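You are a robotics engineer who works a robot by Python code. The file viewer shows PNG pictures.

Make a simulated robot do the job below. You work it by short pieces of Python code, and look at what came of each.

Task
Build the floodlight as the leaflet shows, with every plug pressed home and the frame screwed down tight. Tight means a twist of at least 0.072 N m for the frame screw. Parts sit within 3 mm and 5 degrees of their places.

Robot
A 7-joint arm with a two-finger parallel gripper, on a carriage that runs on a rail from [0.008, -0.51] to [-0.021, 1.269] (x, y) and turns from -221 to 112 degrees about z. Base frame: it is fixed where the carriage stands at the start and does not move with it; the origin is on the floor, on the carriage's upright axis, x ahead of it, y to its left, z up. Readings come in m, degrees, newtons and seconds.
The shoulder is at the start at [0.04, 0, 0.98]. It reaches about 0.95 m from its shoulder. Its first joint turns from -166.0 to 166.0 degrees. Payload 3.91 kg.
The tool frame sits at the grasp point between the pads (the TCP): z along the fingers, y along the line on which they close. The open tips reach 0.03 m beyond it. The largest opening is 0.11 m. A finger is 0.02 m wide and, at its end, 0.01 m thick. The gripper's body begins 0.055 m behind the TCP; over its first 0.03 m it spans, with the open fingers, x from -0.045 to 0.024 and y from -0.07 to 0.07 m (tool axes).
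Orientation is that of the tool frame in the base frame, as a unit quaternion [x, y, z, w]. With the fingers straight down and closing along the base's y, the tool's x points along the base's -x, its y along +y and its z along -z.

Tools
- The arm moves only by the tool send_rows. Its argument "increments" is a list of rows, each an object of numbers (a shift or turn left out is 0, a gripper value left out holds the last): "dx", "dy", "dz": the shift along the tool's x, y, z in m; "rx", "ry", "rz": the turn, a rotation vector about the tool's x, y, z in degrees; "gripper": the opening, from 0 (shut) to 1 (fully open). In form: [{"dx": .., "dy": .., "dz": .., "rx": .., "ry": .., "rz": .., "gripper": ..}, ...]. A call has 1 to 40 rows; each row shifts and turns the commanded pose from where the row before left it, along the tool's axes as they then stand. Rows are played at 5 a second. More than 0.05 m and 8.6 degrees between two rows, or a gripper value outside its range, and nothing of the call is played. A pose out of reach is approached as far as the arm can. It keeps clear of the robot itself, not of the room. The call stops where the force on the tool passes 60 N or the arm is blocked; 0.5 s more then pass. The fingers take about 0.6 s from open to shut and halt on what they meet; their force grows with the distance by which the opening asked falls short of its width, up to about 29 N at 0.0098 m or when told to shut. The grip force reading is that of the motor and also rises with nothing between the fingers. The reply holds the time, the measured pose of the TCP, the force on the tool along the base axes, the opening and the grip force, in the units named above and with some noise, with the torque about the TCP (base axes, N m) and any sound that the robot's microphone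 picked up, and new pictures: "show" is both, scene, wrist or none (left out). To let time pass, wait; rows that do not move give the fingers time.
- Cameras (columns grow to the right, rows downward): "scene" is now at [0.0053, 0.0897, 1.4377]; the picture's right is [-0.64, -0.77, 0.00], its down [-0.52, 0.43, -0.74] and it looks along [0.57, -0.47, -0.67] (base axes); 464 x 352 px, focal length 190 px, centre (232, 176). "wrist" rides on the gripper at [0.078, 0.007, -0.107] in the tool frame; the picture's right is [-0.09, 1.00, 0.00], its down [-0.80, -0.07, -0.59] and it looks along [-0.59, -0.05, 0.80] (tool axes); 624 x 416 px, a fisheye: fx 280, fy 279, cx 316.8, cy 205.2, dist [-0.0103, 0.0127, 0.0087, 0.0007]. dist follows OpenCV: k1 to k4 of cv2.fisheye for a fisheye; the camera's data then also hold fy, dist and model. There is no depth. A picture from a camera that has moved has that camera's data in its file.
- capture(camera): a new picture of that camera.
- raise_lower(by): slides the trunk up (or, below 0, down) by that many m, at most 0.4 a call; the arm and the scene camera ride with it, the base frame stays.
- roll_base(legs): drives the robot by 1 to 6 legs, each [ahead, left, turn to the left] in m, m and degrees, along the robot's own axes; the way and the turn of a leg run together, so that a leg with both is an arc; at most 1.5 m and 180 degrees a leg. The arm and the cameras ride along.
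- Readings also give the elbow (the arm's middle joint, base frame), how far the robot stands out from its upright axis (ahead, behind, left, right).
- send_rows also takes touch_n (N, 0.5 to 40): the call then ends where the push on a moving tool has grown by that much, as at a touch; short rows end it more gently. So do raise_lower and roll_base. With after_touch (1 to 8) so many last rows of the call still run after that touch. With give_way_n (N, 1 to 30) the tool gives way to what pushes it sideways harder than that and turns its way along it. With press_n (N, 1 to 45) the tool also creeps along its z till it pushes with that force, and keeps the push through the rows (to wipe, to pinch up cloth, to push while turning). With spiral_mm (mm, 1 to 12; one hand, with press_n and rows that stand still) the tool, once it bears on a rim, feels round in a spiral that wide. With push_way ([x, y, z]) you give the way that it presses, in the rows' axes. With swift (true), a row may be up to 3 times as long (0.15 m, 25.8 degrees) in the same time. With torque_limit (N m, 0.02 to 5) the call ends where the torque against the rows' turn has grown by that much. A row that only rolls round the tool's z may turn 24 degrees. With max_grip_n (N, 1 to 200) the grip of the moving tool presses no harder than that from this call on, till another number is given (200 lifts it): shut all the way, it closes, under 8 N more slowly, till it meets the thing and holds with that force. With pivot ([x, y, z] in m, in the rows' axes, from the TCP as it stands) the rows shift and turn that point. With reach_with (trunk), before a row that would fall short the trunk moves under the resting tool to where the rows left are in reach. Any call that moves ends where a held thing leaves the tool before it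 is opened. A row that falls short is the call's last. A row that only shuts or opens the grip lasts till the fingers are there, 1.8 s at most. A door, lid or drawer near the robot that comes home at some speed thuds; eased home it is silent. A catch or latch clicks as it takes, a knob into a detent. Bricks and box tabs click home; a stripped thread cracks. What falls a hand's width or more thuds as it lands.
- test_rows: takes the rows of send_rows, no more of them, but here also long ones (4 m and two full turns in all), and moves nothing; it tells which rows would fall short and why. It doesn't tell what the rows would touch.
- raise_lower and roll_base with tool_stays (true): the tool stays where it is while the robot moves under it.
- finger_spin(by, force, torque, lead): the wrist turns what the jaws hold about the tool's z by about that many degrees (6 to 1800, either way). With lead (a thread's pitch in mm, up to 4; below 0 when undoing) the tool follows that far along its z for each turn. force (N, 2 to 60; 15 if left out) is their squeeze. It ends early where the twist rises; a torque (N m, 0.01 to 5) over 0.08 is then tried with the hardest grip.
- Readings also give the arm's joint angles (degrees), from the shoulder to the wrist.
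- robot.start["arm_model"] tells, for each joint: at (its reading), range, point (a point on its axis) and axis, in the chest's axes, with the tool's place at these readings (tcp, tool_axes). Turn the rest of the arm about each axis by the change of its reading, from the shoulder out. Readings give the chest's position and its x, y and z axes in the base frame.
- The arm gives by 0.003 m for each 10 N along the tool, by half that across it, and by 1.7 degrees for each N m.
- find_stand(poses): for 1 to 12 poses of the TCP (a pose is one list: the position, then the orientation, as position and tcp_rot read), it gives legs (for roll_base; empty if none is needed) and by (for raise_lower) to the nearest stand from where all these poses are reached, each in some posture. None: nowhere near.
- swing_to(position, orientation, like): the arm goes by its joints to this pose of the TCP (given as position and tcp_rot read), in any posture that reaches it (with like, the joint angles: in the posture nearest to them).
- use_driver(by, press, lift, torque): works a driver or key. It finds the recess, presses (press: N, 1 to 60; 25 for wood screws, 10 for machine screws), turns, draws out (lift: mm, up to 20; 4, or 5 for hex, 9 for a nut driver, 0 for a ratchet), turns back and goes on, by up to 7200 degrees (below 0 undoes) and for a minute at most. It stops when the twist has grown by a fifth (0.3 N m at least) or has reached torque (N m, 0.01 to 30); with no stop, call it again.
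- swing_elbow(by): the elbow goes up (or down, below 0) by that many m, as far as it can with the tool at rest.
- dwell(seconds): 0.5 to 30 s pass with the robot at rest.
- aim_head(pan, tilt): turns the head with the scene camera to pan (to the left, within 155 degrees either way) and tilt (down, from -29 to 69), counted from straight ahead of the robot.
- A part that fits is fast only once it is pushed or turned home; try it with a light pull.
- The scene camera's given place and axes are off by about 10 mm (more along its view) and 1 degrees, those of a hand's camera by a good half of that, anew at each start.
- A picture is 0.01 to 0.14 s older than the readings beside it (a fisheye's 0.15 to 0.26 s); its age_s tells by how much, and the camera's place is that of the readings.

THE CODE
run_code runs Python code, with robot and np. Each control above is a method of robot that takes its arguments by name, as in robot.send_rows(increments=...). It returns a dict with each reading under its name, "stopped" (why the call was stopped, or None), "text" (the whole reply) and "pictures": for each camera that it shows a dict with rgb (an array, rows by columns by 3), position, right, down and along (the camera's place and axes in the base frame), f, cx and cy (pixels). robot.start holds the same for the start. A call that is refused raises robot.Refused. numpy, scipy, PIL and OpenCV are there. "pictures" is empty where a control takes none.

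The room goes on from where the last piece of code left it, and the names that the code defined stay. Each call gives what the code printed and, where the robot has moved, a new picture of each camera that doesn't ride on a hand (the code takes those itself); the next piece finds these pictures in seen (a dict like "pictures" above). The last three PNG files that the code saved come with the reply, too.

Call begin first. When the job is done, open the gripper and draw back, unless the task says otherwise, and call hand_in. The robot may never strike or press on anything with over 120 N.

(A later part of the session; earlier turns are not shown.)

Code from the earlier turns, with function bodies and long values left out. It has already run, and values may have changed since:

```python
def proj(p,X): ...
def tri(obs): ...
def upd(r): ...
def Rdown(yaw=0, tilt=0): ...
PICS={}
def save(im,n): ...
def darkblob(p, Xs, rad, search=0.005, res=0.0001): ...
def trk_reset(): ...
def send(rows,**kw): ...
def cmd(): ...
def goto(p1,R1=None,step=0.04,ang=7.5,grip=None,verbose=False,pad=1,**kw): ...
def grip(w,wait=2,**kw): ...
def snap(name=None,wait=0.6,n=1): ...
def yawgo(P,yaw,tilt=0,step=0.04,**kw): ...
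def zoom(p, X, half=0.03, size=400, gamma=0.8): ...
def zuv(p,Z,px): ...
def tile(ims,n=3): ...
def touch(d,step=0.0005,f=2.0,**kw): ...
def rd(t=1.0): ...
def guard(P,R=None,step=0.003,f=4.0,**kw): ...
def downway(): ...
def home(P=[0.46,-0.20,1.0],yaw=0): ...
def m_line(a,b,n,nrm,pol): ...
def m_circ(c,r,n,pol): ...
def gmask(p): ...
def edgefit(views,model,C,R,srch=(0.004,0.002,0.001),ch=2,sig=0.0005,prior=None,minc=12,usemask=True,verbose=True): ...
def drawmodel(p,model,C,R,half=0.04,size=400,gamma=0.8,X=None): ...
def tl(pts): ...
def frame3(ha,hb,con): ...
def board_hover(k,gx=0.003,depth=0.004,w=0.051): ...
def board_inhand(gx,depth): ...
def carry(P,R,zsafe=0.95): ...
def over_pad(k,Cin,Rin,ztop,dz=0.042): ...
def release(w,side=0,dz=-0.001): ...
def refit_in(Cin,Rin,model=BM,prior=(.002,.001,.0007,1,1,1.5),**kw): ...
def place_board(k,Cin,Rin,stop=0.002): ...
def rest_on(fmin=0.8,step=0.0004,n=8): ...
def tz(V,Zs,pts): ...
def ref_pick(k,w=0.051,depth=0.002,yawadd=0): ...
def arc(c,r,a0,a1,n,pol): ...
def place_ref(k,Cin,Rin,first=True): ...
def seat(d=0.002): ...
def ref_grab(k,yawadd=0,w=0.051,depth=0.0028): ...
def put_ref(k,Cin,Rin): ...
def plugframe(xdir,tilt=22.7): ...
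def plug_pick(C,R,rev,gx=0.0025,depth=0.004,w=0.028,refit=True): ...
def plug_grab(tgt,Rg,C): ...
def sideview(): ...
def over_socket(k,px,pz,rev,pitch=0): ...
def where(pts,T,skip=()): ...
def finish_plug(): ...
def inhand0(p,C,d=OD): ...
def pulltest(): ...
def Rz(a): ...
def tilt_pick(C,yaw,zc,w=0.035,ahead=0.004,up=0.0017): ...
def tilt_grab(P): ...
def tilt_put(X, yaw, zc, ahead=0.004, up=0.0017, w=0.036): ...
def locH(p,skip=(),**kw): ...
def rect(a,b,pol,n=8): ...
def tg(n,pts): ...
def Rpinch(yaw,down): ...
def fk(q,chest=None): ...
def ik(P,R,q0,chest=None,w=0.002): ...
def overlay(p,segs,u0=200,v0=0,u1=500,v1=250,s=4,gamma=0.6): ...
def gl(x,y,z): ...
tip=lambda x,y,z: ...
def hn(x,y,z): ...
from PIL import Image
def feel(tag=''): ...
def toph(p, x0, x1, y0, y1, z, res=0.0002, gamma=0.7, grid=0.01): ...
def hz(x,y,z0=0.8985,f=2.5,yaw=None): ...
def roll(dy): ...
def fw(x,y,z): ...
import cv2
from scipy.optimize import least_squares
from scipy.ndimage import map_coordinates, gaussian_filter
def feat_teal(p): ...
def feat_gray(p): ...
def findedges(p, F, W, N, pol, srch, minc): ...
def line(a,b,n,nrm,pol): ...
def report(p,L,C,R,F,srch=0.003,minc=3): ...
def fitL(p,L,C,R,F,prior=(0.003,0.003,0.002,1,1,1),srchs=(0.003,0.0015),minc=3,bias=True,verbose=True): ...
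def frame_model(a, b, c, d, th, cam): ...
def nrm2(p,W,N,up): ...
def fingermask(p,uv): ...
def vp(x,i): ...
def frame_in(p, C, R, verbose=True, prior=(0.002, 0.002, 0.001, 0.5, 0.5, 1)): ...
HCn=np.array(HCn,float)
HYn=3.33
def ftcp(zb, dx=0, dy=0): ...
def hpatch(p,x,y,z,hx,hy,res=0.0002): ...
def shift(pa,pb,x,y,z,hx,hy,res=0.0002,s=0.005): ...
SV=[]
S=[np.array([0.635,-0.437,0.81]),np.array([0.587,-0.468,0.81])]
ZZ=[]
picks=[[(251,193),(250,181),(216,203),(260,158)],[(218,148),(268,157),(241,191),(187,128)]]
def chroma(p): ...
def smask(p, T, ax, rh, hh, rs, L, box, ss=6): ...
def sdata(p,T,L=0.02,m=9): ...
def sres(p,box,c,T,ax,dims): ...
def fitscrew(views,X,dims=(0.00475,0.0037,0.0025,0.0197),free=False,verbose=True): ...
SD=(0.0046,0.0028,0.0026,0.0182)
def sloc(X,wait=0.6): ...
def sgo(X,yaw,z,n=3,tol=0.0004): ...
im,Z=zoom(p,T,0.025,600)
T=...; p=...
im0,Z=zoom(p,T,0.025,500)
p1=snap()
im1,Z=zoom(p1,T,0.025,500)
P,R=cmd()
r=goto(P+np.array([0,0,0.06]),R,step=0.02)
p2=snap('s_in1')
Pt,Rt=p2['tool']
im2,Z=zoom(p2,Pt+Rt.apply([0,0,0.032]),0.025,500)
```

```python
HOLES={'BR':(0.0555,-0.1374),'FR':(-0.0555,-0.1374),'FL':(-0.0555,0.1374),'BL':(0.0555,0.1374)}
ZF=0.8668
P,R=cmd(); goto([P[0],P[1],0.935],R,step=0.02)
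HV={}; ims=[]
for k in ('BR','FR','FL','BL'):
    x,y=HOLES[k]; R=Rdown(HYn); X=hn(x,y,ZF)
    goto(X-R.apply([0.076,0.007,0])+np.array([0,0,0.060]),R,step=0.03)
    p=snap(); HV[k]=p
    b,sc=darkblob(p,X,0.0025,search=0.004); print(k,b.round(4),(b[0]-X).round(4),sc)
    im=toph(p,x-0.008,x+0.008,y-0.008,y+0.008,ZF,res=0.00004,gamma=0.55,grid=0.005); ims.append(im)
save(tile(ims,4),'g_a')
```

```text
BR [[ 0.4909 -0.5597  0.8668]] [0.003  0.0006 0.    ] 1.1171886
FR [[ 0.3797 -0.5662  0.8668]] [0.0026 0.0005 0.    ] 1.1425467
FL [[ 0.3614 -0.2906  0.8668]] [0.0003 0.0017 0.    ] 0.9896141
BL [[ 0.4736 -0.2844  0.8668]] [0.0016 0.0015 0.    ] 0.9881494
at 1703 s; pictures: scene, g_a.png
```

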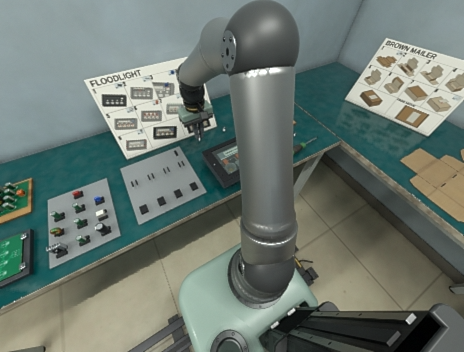

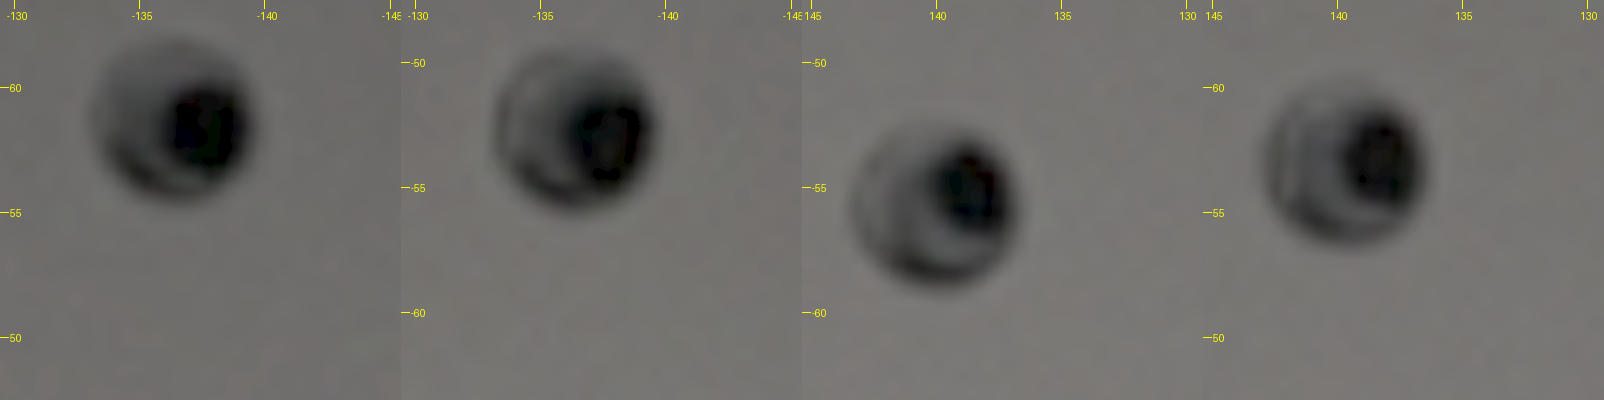

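```python
HCn[:2]=[0.4264,-0.4252]; HYn=3.6
r=grip(0.002,wait=3,max_grip_n=200); print(r['grip_width'],r['finger_force'])
r=grip(0.0,wait=3); print(r['grip_width'],r['finger_force'])
Rp=Rdown(HYn-90)
goto(hn(0,0.168,0.93),Rp,step=0.03)
p0=snap()
guard(hn(0,0.166,0.884),Rp,step=0.003,f=3.0)
p1=snap()
im=np.hstack([p0['rgb'][60:260,200:440],p1['rgb'][60:260,200:440]]); Image.fromarray((255*(im/255.)**0.6).astype(np.uint8)).resize((1920,800),Image.LANCZOS).save('g_b.png')
print(rd(0.5),hn(0,0.166,0.884))
```

```text
0.0082 10.0
0.0082 9.1
(array([ 0.4163, -0.2577,  0.883 ]), array([-0.1 ,  0.54, -0.27]), array([ 0.01, -0.02,  0.01])) [ 0.416  -0.2595  0.884 ]
at 1722 s; pictures: scene, g_b.png
```

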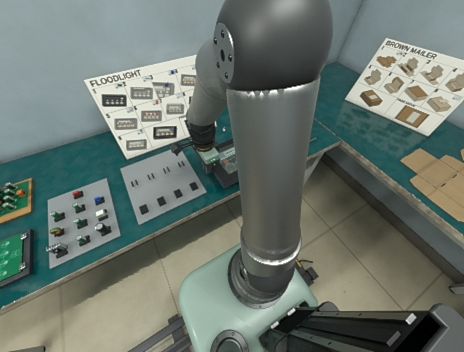

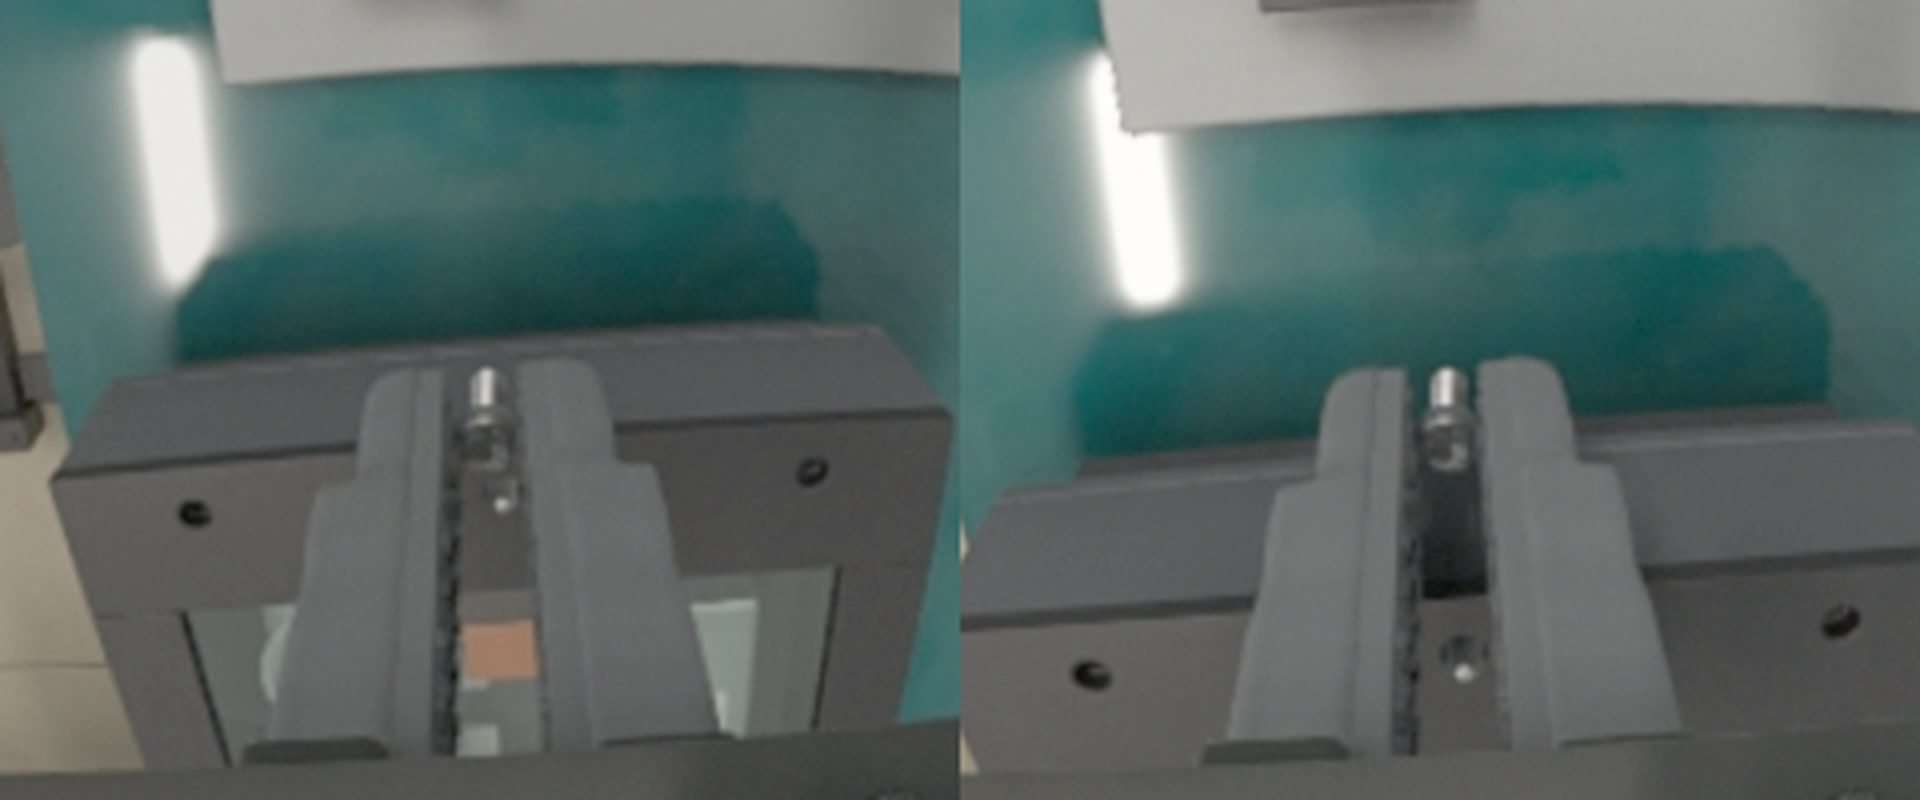

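```python
r=robot.send_rows(increments=[{'gripper':0.0}]*3,max_grip_n=25); upd(r); print(r['text'][:420])
r=robot.dwell(seconds=1.0); upd(r); print(r['grip_width'],r['finger_force'])
```

```text
time: 1723.5
position: [0.4163, -0.2577, 0.8829]
tcp_rot: [0.686, 0.727, 0.003, 0.001]
ft_force: [-0.3, 0.1, 0.5]
mean force: [-0.24, -0.17, 0.04]
moment: [-0.02, -0.02, 0.02]
grip_width: 0.0082
finger_force: 22.3
joint angles: [6.9, 11.9, 2.5, 129.0, -0.6, 38.8, 83.6]
elbow: [0.1599, -0.2454, 1.3458]
joints allow a turn about the tool's z of: [150.0, -320.0]
trunk travel left (down, up): [-0.425, 0.165]
robot x, y, 
0.0082 23.2
at 1724 s; pictures: scene
```

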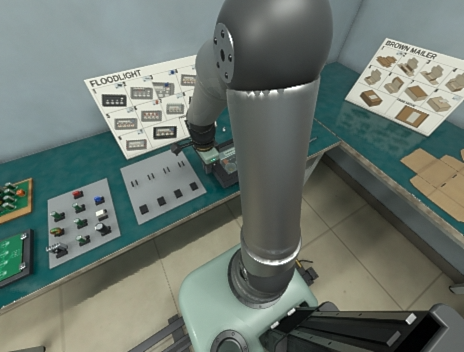

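```python
guard(hn(0,0.1605,0.884),Rp,step=0.002,f=3.0)
dirv=hn(0,-1,0)-hn(0,0,0)
for i in range(10):
    a=rd(0.8); yy=-(a[0]-hn(0,0,0))@dirv
    print(i,'y %.1f'%(yy*1e3),a[1],a[2])
    if a[1][1]>2.6: break
    P,R=cmd(); goto(P+dirv*0.0006,R,step=0.001)
p1=snap()
P,R=cmd(); goto(P-dirv*0.006,R,step=0.002)
P,R=cmd(); goto(P+np.array([0,0,0.05]),R,step=0.02)
def holeviews(keys=('FL','BL','BR','FR')):
    ims=[]
    for k in keys:
        x,y=HOLES[k]; R=Rdown(HYn); X=hn(x,y,ZF)
        goto(X-R.apply([0.076,0.007,0])+np.array([0,0,0.060]),R,step=0.03)
        p=snap(); HV[k]=p
        b,sc=darkblob(p,X,0.0025,search=0.004); print(k,b.round(4),(b[0]-X).round(4),sc)
        ims.append(toph(p,x-0.008,x+0.008,y-0.008,y+0.008,ZF,res=0.00004,gamma=0.55,grid=0.005))
    save(tile(ims,4),'g_a')
holeviews()
```

```text
0 y 161.2 [ 0.17 -0.39 -0.26] [-0.01  0.    0.02]
1 y 160.1 [ 0.04 -0.08  0.03] [-0.01  0.01  0.02]
2 y 158.9 [-0.33  0.08 -0.25] [-0.02  0.01 -0.02]
3 y 158.9 [-0.1   0.1   0.24] [ 0.02 -0.01 -0.01]
4 y 158.9 [ 0.06 -0.35  0.21] [-0.01  0.01 -0.03]
5 y 157.5 [ 0.13  0.03 -0.11] [0.02 0.   0.01]
6 y 157.4 [ 0.15  0.03 -0.02] [-0.03 -0.01  0.  ]
7 y 157.1 [-0.39  3.94  0.94] [ 0.08 -0.03 -0.05]
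FL [[ 0.3623 -0.2911  0.8668]] [-0.0001  0.0005  0.    ] 1.1311089
BL [[ 0.4746 -0.2839  0.8668]] [0.0014 0.0007 0.    ] 1.0738578
BR [[ 0.4912 -0.559   0.8668]] [ 0.0008 -0.0001  0.    ] 1.1357545
FR [[ 0.3793 -0.5659  0.8668]] [-0.0004 -0.0001  0.    ] 1.1902118
at 1751 s; pictures: scene, g_a.png
```

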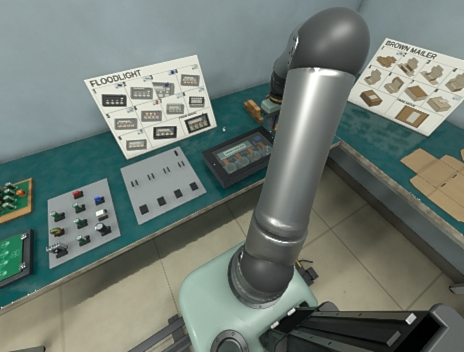

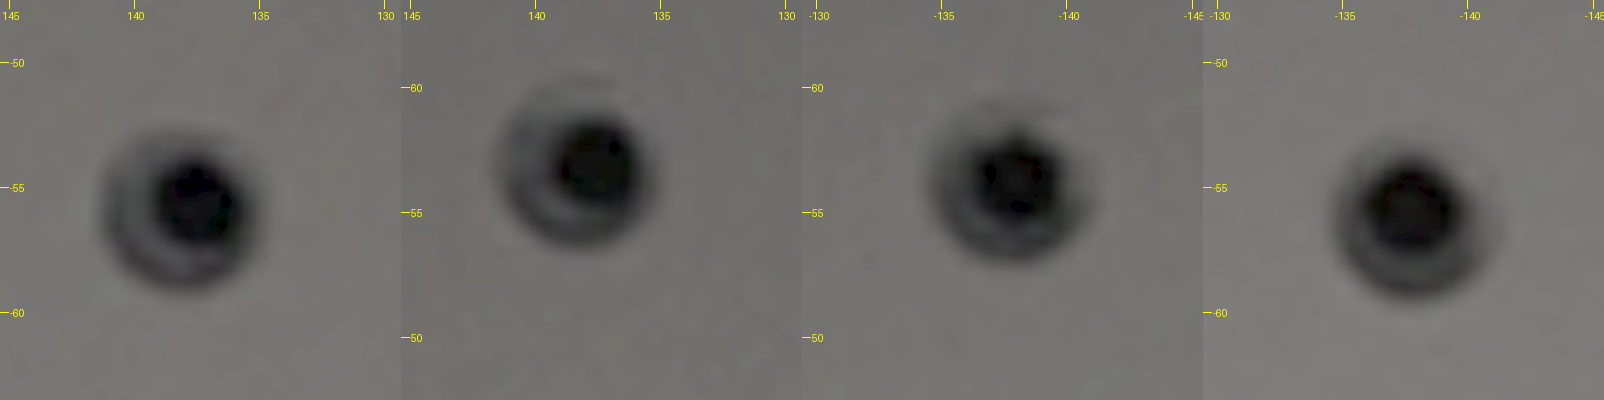

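```python
def sinhand(p,zt,verbose=True):
    # screw over plain teal; zt: tool z of the tip.  returns head-top and tip in tool axes
    Pt,Rt=p['tool']; L=SD[3]; T0=Pt+Rt.apply([0,0.0005,zt-L]); ax0=Rt.apply([0,0,1.])
    uv=np.asarray(proj(p,np.array([T0,T0+ax0*L]))); 
    box=(int(uv[:,0].mean()-7),int(uv[1,1]-11),int(uv[:,0].mean()+8),int(uv[0,1]+14)); c=chroma(p)[box[1]:box[3],box[0]:box[2]]
    def g(x):
        h=np.array([x[0],x[1]+0.5,0])*1e-3+[0,0,zt-L]; t=np.array([x[2],x[3]+0.5,0])*1e-3+[0,0,zt]; return h,t
    def f(x):
        h,t=g(x); a=Rt.apply(t-h); return np.r_[sres(p,box,c,Pt+Rt.apply(h),a/np.linalg.norm(a),SD),(x[:2]-x[2:])*1.0]
    so=least_squares(f,np.zeros(4),jac=lambda x:np.stack([(f(x+0.08*e)-f(x-0.08*e))/0.16 for e in np.eye(4)],1),max_nfev=20)
    h,t=g(so.x)
    if verbose: print('head',(h*1e3).round(2),'tip',(t*1e3).round(2),'rms %.2f'%np.sqrt(np.mean(so.fun**2)))
    return h,t
p2=PICS['s_in1']; hS,tS=sinhand(p2,0.0457)
HP={k:darkblob(HV[k],hn(*HOLES[k],ZF),0.0025,search=0.004)[0][0] for k in HOLES}
def holeshot(k,tS,s=12):
    p=snap(); Pt,Rt=p['tool']; tip=Pt+Rt.apply(tS)
    im=toph(p,HOLES[k][0]-0.012,HOLES[k][0]+0.012,HOLES[k][1]-0.012,HOLES[k][1]+0.012,ZF,res=0.00004,gamma=0.55,grid=0.005)
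    b,sc=darkblob(p,HP[k],0.003,search=0.003)
    print('tip',tip.round(4),'hole',b[0].round(4),'score %.2f'%sc,'hole-tip mm',((b[0]-tip)*1e3).round(2))
    return p,im,b[0]-tip
k='FR'; R=Rdown(HYn); ims=[]
for h in (0.014,0.008,0.003):
    goto(HP[k]+np.array([0,0,h])-R.apply(tS),R,step=0.01)
    p,im,e=holeshot(k,tS); ims.append(im)
save(tile(ims,3),'g_a')
```

```text
head [-0.57  0.16 27.5 ] tip [-0.4  0.8 45.7] rms 0.85
tip [ 0.3783 -0.5657  0.882 ] hole [ 0.3802 -0.5656  0.8668] score 0.57 hole-tip mm [  1.85   0.11 -15.24]
tip [ 0.3796 -0.5669  0.8752] hole [ 0.3794 -0.5656  0.8668] score 0.61 hole-tip mm [-0.23  1.34 -8.4 ]
tip [ 0.3795 -0.5669  0.8684] hole [ 0.3767 -0.5656  0.8668] score 0.29 hole-tip mm [-2.81  1.26 -1.63]
at 1756 s; pictures: scene, g_a.png
```

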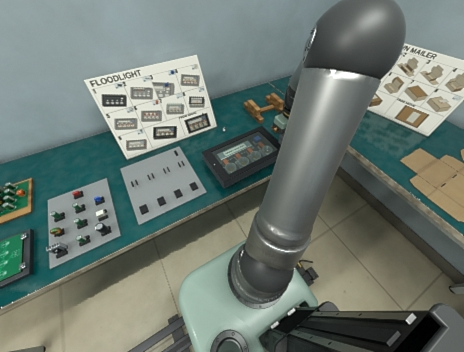

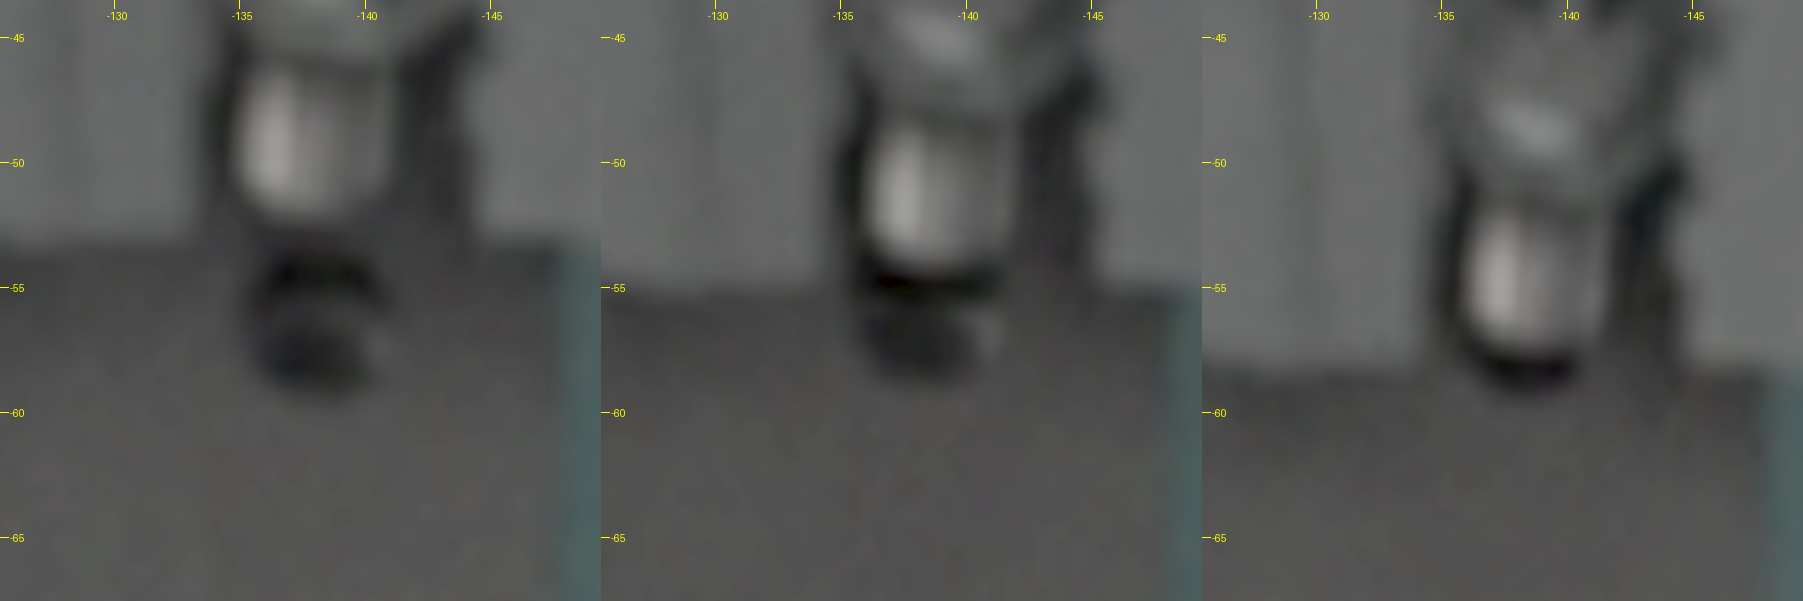

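```python
P,R=cmd(); goto(P+np.array([0,0.0008,0]),R,step=0.002)
p,im0,e=holeshot(k,tS)
F0=np.zeros(3); M0=np.zeros(3)
r=touch([0,0,-0.0125],step=0.0005,f=2.5); print(r['stopped'],r['ft_force'])
a=rd(0.6); print(a,'tip z %.4f'%(a[0][2]-tS[2]))
p,im1,e=holeshot(k,tS)
save(tile([im0,im1],2),'g_a')
```

```text
tip [ 0.3788 -0.5658  0.8691] hole [ 0.3829 -0.5697  0.8668] score 0.42 hole-tip mm [ 4.11 -3.86 -2.34]
stopped in row 9: the force on the tool changed by as much as was asked; the commanded pose now lies on the row's line, as far along as the tool got [1.0, 0.6, 0.0]
(array([ 0.3793, -0.5661,  0.9118]), array([0.01, 0.2 , 0.22]), array([0.06, 0.01, 0.01])) tip z 0.8661
tip [ 0.3787 -0.5653  0.8664] hole [ 0.3782 -0.5691  0.8668] score 0.54 hole-tip mm [-0.5  -3.83  0.44]
at 1761 s; pictures: scene, g_a.png
```

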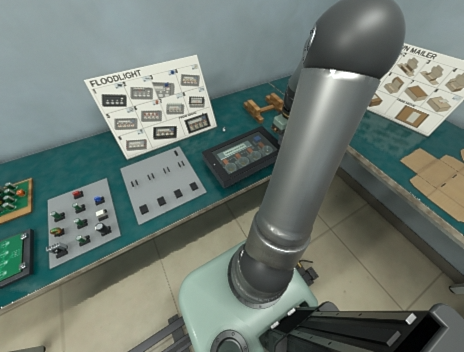

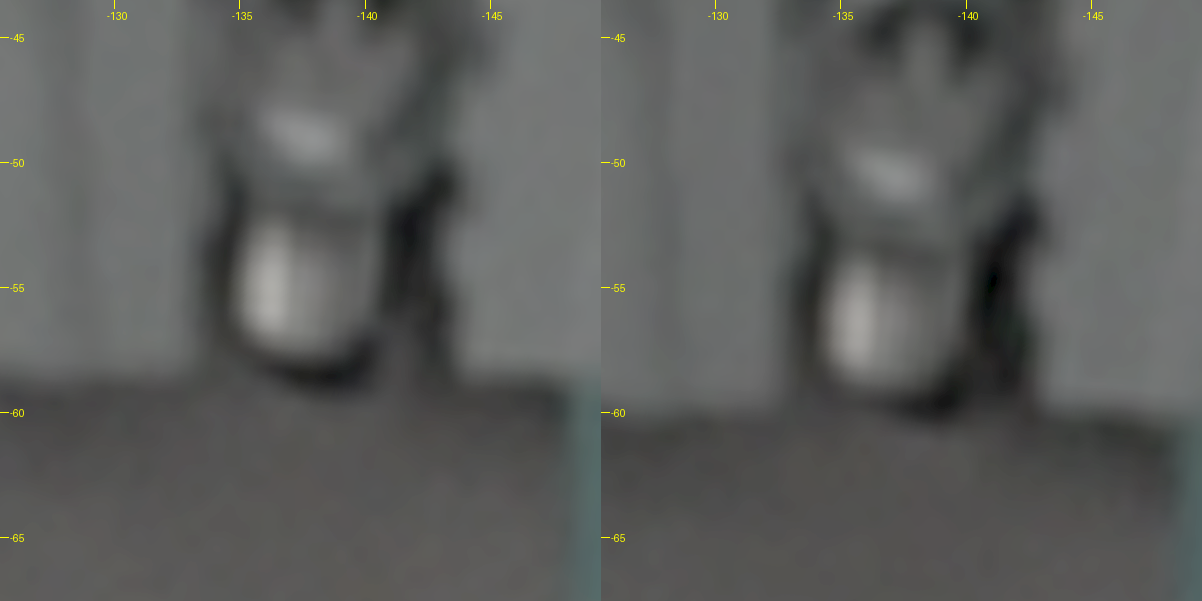

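```python
P,R=cmd(); print(P); goto(P+np.array([-0.0001,-0.0008,0.0007]),R,step=0.002)
p,im0,e=holeshot(k,tS)
r=touch([0,0,-0.011],step=0.0005,f=2.5); print(r['stopped'],r['ft_force'])
a=rd(0.6); print(a,'tip z %.4f'%(a[0][2]-tS[2]))
p,im1,e=holeshot(k,tS)
save(tile([im0,im1],2),'g_a')
```

```text
[ 0.3785 -0.5661  0.9121]
tip [ 0.3783 -0.5664  0.8663] hole [ 0.3809 -0.5697  0.8668] score 0.29 hole-tip mm [ 2.6  -3.29  0.52]
None [-1.0, -1.9, 1.2]
(array([ 0.3779, -0.5673,  0.9019]), array([-1.07, -0.64, -0.24]), array([-0.03,  0.07,  0.05])) tip z 0.8562
tip [ 0.3792 -0.5663  0.8562] hole [ 0.3769 -0.5697  0.8668] score 0.37 hole-tip mm [-2.3  -3.4  10.65]
at 1769 s; pictures: scene, g_a.png
```

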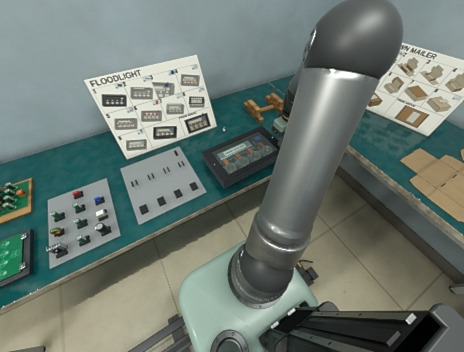

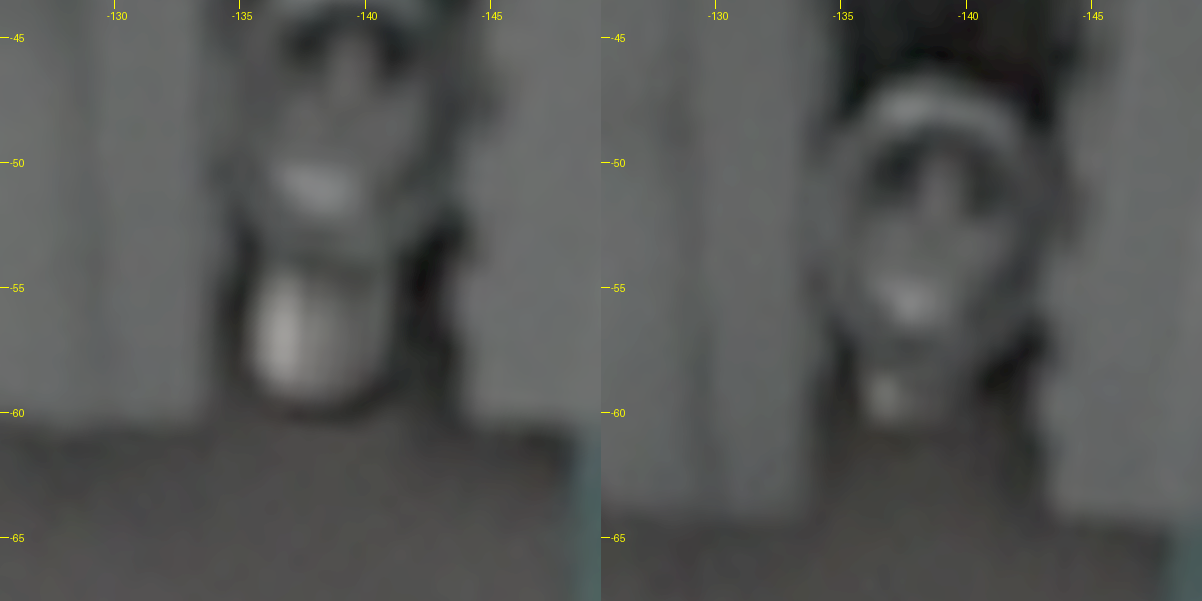

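```python
r=touch([0,0,-0.004],step=0.0004,f=2.5); print(r['stopped'],r['ft_force']); print(r['text'][:200])
a=rd(0.8); print(a,'tip z %.4f'%(a[0][2]-tS[2]),cmd()[0])
p,im1,e=holeshot(k,tS)
save(im1,'g_a')
```

```text
stopped in row 5: the force on the tool changed by as much as was asked; the commanded pose now lies on the row's line, as far along as the tool got [-1.3, -2.3, -1.2]
time: 1770.1
position: [0.3787, -0.5675, 0.9001]
tcp_rot: [-0.032, 0.999, 0.001, 0.002]
ft_force: [-1.3, -2.3, -1.2]
moment: [-0.05, 0.05, 0.01]
grip_width: 0.0082
finger_force: 23.0
joint angles: [50
(array([ 0.3787, -0.5675,  0.9001]), array([-1.84, -2.66, -0.26]), array([-0.05,  0.02, -0.01])) tip z 0.8544 [ 0.3787 -0.5675  0.9001]
tip [ 0.3798 -0.5662  0.8551] hole [ 0.3761 -0.5693  0.8668] score 0.35 hole-tip mm [-3.67 -3.06 11.73]
Traceback (most recent call last):
  File "code153", line 4, in <module>
    save(im1,'g_a')
    ~~~~^^^^^^^^^^^
  File "code10", line 13, in save
    def save(im,n): Image.fromarray(im).save(n+'.png')
                    ~~~~~~~~~~~~~~~^^^^
TypeError: a bytes-like object is required, not 'Image'
at 1772 s; pictures: scene
```

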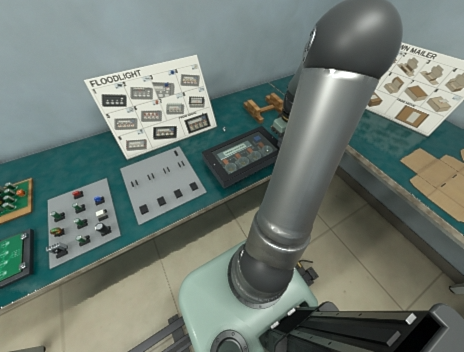

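```python
def save(im,n):
    (im if isinstance(im,Image.Image) else Image.fromarray(im)).save(n+'.png')
def relax(n=4,tol=0.9,gain=0.00018,zt=None):
    for i in range(n):
        a=rd(0.8); print('  relax',a[0],a[1],a[2])
        d=np.r_[a[1][:2]*gain,0]
        okz=True
        if zt is not None: d[2]=np.clip((a[1][2]-zt)*0.00025,-0.0006,0.0006); okz=abs(a[1][2]-zt)<1.2
        if np.hypot(*a[1][:2])<tol and okz: break
        P,R=cmd(); goto(P+np.clip(d,-0.0008,0.0008),R,step=0.002)
    return a
relax()
for i in range(4):
    P,R=cmd(); goto(P+np.array([0,0,-0.0005]),R,step=0.002); a=rd(0.8); print(a,cmd()[0])
    if a[1][2]>2: break
p,im1,e=holeshot(k,tS)
save(im1,'g_a')
```

```text
relax [ 0.3787 -0.5675  0.9001] [-1.8  -2.33 -0.4 ] [-0.04  0.05  0.03]
  relax [ 0.3787 -0.5675  0.9001] [-1.8  -2.7  -0.18] [-0.07  0.06  0.02]
  relax [ 0.3806 -0.5679  0.9009] [-0.13 -0.04 -1.16] [ 0.01  0.04 -0.01]
(array([ 0.3795, -0.5673,  0.9001]), array([-0.18,  0.01, -0.08]), array([-0.02,  0.02,  0.02])) [ 0.3788 -0.5678  0.9001]
(array([ 0.3796, -0.5673,  0.9001]), array([ 0.07, -0.18,  2.31]), array([-0.03, -0.04,  0.02])) [ 0.379  -0.5677  0.8997]
tip [ 0.38   -0.5664  0.8543] hole [ 0.3759 -0.5695  0.8668] score 0.34 hole-tip mm [-4.12 -3.09 12.48]
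at 1778 s; pictures: scene, g_a.png
```

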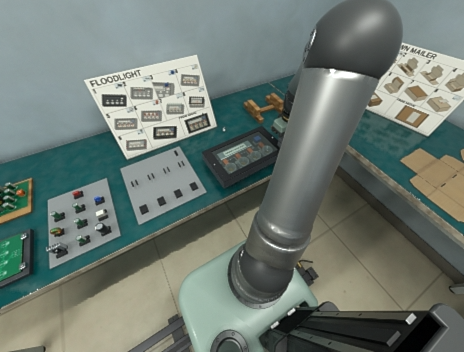

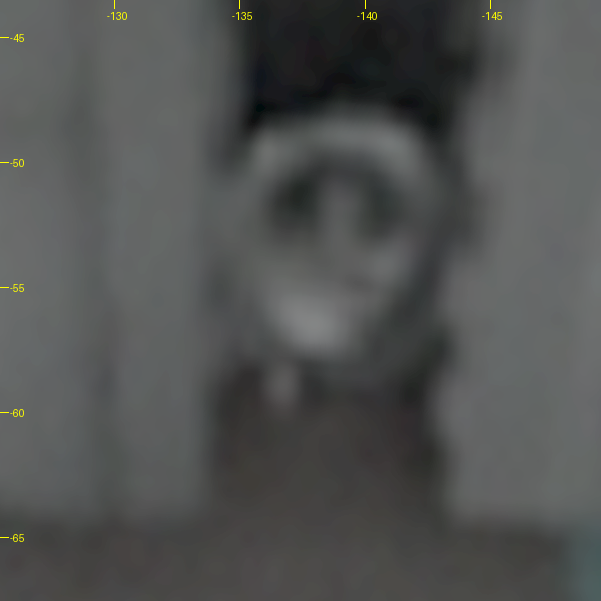

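```python
r=robot.finger_spin(by=360,force=20,torque=0.06,lead=0.8); upd(r); print(r['text'])
r=robot.dwell(seconds=0.5); upd(r); trk_reset()
p,im1,e=holeshot(k,tS); save(im1,'g_a')
```

```text
time: 1794.8
position: [0.3777, -0.566, 0.8978]
tcp_rot: [1.0, 0.029, 0.006, -0.002]
ft_force: [-0.1, -0.7, 0.8]
mean force: [-0.01, -0.22, 0.19]
moment: [0.01, -0.01, -0.01]
grip_width: 0.0153
finger_force: 0.0
joint angles: [14.0, 27.0, -39.8, 110.1, 22.8, 50.6, 112.2]
elbow: [0.2302, -0.3069, 1.3036]
trunk travel left (down, up): [-0.425, 0.165]
robot x, y, heading: [0.0044, -0.2382, 0.8]
stands out: [0.47, 0.209, 1.716, 0.484]
chest position: [0.0037, -0.2358, 0.9794]
chest axes: [[0.9998, 0.0177, 0.0], [-0.0177, 0.9998, 0.0], [0.0, 0.0, 1.0]]
head pan, tilt: [-30.1, 54.9]
fingers rolled: 360.0
strokes: 3
tip [ 0.378  -0.5672  0.8526] hole [ 0.383  -0.5621  0.8668] score 0.32 hole-tip mm [ 5.01  5.07 14.21]
at 1796 s; pictures: scene, g_a.png
```

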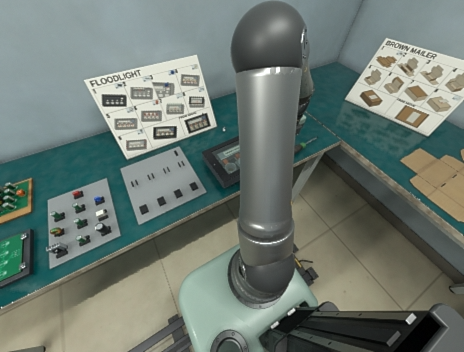

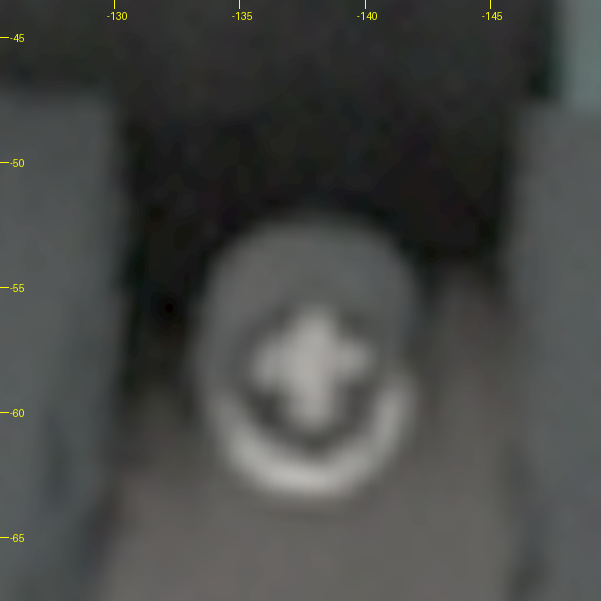

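```python
P,R=cmd(); print(P,R.as_quat(),(R*Rdown(HYn+180).inv()).as_rotvec(degrees=True))
goto(P+np.array([0,0,0.002]),Rdown(HYn+180),step=0.002)
r=touch([0,0,-0.006],step=0.0004,f=2.5); print(r['stopped'])
a=rd(0.8); print(a,cmd()[0])
P,R=cmd(); goto(P+np.array([0,0,0.0009]),R,step=0.002); a=rd(0.8); print(a,cmd()[0])
r=robot.finger_spin(by=720,force=20,torque=0.06,lead=0.05); upd(r); print(r['text'])
r=robot.dwell(seconds=0.5); upd(r); trk_reset()
p,im1,e=holeshot(k,tS); save(im1,'g_a')
```

```text
[ 0.3777 -0.566   0.8978] [ 0.9996  0.029   0.006  -0.002 ] [ 0.2506 -0.6797 -0.2778]
stopped in row 14: the force on the tool changed by as much as was asked; the commanded pose now lies on the row's line, as far along as the tool got
(array([ 0.3785, -0.5659,  0.8976]), array([ 0.12, -0.01,  0.29]), array([-0.01,  0.04,  0.  ])) [ 0.3785 -0.5659  0.8976]
(array([ 0.3792, -0.5673,  0.8985]), array([ 0.01, -0.03, -0.23]), array([ 0.01, -0.02,  0.01])) [ 0.3788 -0.5665  0.8985]
time: 1844.3
position: [0.38, -0.5664, 0.8977]
tcp_rot: [1.0, 0.021, -0.002, -0.002]
ft_force: [-0.1, -0.4, 0.1]
mean force: [-0.17, 0.17, -0.15]
moment: [-0.02, 0.01, 0.0]
grip_width: 0.015
finger_force: 0.0
joint angles: [10.6, 29.0, -44.2, 109.7, 25.2, 51.8, 111.3]
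elbow: [0.2439, -0.2962, 1.2967]
trunk travel left (down, up): [-0.425, 0.165]
robot x, y, heading: [0.0044, -0.2382, 0.8]
stands out: [0.473, 0.209, 1.716, 0.484]
chest position: [0.0037, -0.2358, 0.9794]
chest axes: [[0.9998, 0.0177, 0.0], [-0.0177, 0.9998, 0.0], [0.0, 0.0, 1.0]]
head pan, tilt: [-30.1, 54.9]
fingers rolled: 720.0
strokes: 5
tip [ 0.3791 -0.5674  0.8518] hole [ 0.3831 -0.5621  0.8668] score 0.32 hole-tip mm [ 4.02  5.32 14.95]
at 1845 s; pictures: scene, g_a.png
```

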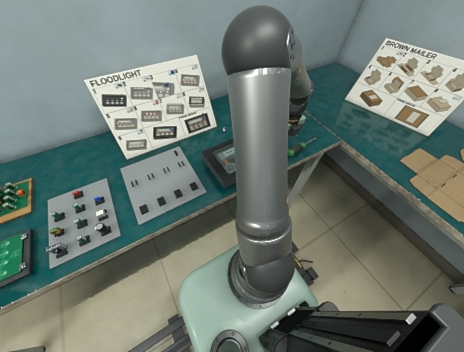

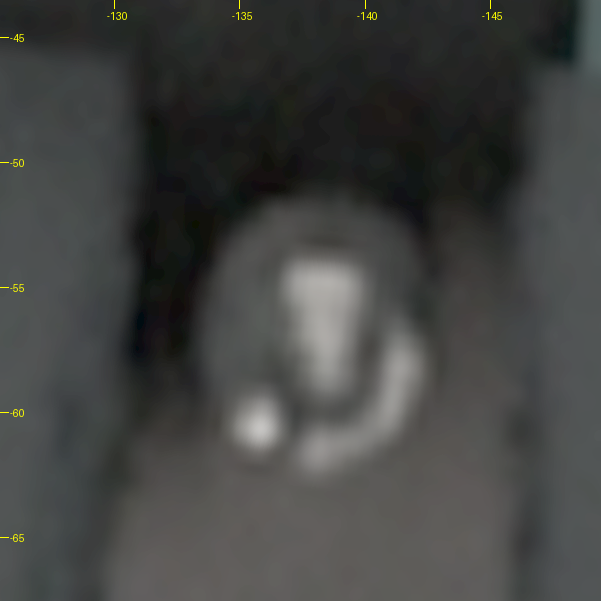

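```python
P,R=cmd(); goto(np.array([0.3792,-0.5668,0.8986]),Rdown(HYn+180),step=0.002); a=rd(0.8); print(a,cmd()[0])
def spin(by,force=20,torque=0.06,lead=0.05):
    t0=robot.dwell(seconds=0.5)['time']
    r=robot.finger_spin(by=by,force=force,torque=torque,lead=lead); upd(r)
    skip=('elbow','trunk','robot x','stands','chest','head pan','tcp_rot','ft_force','finger_force')
    print(' | '.join(l for l in r['text'].split('\n') if not l.startswith(skip)),'| stopped:',r['stopped'],'| dt %.0f'%(r['time']-t0))
    q=robot.dwell(seconds=0.5); upd(q); trk_reset(); return r
r=spin(720)
p,im1,e=holeshot(k,tS); save(im1,'g_a')
```

```text
(array([ 0.3801, -0.5668,  0.8983]), array([-0.07,  0.31,  0.15]), array([-0.01,  0.  ,  0.02])) [ 0.3795 -0.5668  0.8986]
time: 1877.3 | position: [0.3801, -0.5673, 0.898] | mean force: [0.24, 0.25, -0.09] | moment: [-0.01, -0.01, -0.02] | grip_width: 0.0155 | joint angles: [9.1, 30.0, -46.6, 109.3, 27.1, 53.1, 115.4] | fingers rolled: 382.0 | strokes: 4 | stopped: the twist at the wrist rose to the torque asked for | stopped: the twist at the wrist rose to the torque asked for | dt 30
tip [ 0.3787 -0.568   0.8526] hole [ 0.3821 -0.5621  0.8668] score 0.47 hole-tip mm [ 3.37  5.89 14.18]
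at 1878 s; pictures: scene, g_a.png
```

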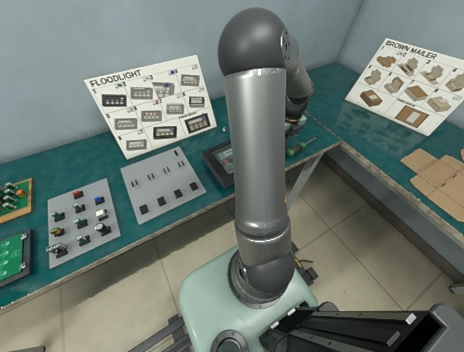

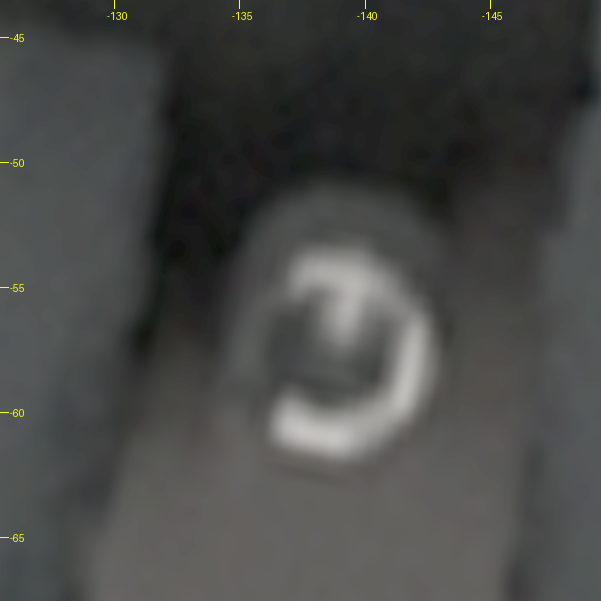

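```python
def leave():
    P,R=cmd(); guard(P+np.array([0,0,0.012]),R,step=0.003,f=3.0)
    P,R=cmd(); goto(np.array([P[0],P[1],0.96]),R,step=0.02)
    P,R=cmd(); goto(np.array([P[0],P[1],1.0]),Rdown(-90),step=0.02)
leave()
home([0.56,-0.46,1.0],0)
def pick_screw(X,yaw=0,name=None):
    R=Rdown(yaw)
    goto([X[0],X[1],0.91],R,step=0.03,grip=0.022/0.11)
    p,T,e=sgo(X,yaw,0.859,n=2)
    if np.hypot(*(T-X)[:2])>0.003: print('screw not where expected'); return None
    P,_=cmd(); guard(np.array([P[0]+e[0]*0.7,P[1]+e[1]*0.7,0.8448]),R,step=0.003,f=3.0)
    for i in range(4):
        p,T,Pt,Rt=sloc(X); e=T-(Pt+Rt.apply([0,0.0005,0.027])); print(Pt.round(4),T.round(4),(e*1e3).round(2))
        if np.hypot(*e[:2])<0.0006 and abs(Pt[2]-0.8452)<0.0008: break
        if i==3: break
        P,_=cmd(); goto(P+np.array([e[0],e[1],0.8452-Pt[2]])*0.7,R,step=0.003)
    im0,Z=zoom(p,T,0.025,500)
    grip(0.014)
    r=grip(0.0,wait=4,max_grip_n=8); print(r['grip_width'],r['finger_force'],r['ft_force'])
    r=send([{'gripper':0.0}]*3,max_grip_n=25); print(r['grip_width'],r['finger_force'],r['ft_force'])
    p1=snap(); im1,Z=zoom(p1,T,0.025,500); zt=p1['tool'][0][2]-0.800
    P,R=cmd(); goto(P+np.array([0,0,0.012]),R,step=0.002)
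    P,R=cmd(); r=goto(np.array([P[0],P[1],0.935]),R,step=0.02); print(r['grip_width'],r['finger_force'],'zt %.4f'%zt)
    p2=snap(name); Pt,Rt=p2['tool']; im2,Z=zoom(p2,Pt+Rt.apply([0,0,0.032]),0.025,500)
    save(tile([im0,im1,im2],3),'g_a')
    return sinhand(p2,zt)
hS,tS=pick_screw(S[0],0,'s_in2')
```

```text
[26.9, 28.2, 3.6, 82.5, -2.0, 69.3, -22.3] [0.56, -0.4596, 1.0] None
  z 0.8585 screw [ 0.6327 -0.4395  0.8182] err mm [0.44 1.44]
  z 0.8582 screw [ 0.6327 -0.4393  0.8182] err mm [-1.23  1.05]
[ 0.6331 -0.44    0.8458] [ 0.6329 -0.4397  0.8182] [-0.15 -0.1  -0.63]
0.0083 8.3 [0.3, 0.7, 0.1]
0.008 23.0 [1.0, 0.3, -0.7]
0.008 23.0 zt 0.0457
head [ 0.02  0.18 27.46] tip [ 0.6   0.43 45.66] rms 0.81
at 1900 s; pictures: scene, g_a.png
```

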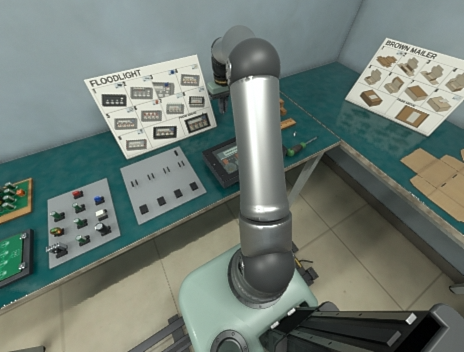

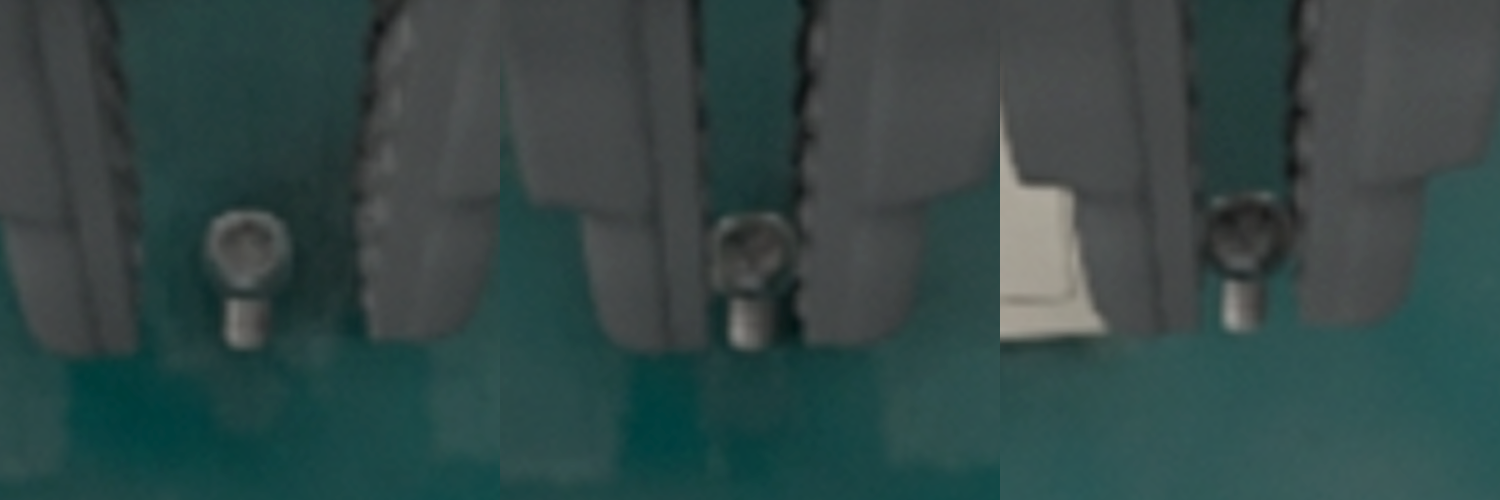

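```python
holeviews(('BR','FL','BL'))
for kk in ('BR','FL','BL'): HP[kk]=darkblob(HV[kk],hn(*HOLES[kk],ZF),0.0025,search=0.004)[0][0]
def holeshot(k,tS):
    p=snap(); Pt,Rt=p['tool']; tip=Pt+Rt.apply(tS)
    im=toph(p,HOLES[k][0]-0.012,HOLES[k][0]+0.012,HOLES[k][1]-0.012,HOLES[k][1]+0.012,ZF,res=0.00004,gamma=0.55,grid=0.001*5)
    print('tip',tip.round(4),'tip-hole mm',((tip-HP[k])*1e3).round(2))
    return p,im,tip-HP[k]
def hover(k,tS):
    R=Rdown(HYn); ims=[]
    for h in (0.012,0.004,0.0015):
        goto(HP[k]+np.array([0,0,h])-R.apply(tS),R,step=0.01)
        p,im,e=holeshot(k,tS); ims.append(im)
    save(tile(ims,3),'g_b')
k='BL'; hover(k,tS)
```

```text
BR [[ 0.4907 -0.5592  0.8668]] [ 0.0003 -0.0004  0.    ] 1.0699731
FL [[ 0.3632 -0.291   0.8668]] [0.0008 0.0005 0.    ] 1.1615682
BL [[ 0.4747 -0.2843  0.8668]] [0.0015 0.0002 0.    ] 1.1363467
tip [ 0.4742 -0.2862  0.8799] tip-hole mm [-0.47 -1.89 13.05]
tip [ 0.4744 -0.2852  0.8711] tip-hole mm [-0.32 -0.82  4.27]
tip [ 0.4743 -0.2845  0.8694] tip-hole mm [-0.4  -0.13  2.58]
at 1912 s; pictures: scene, g_a.png, g_b.png
```

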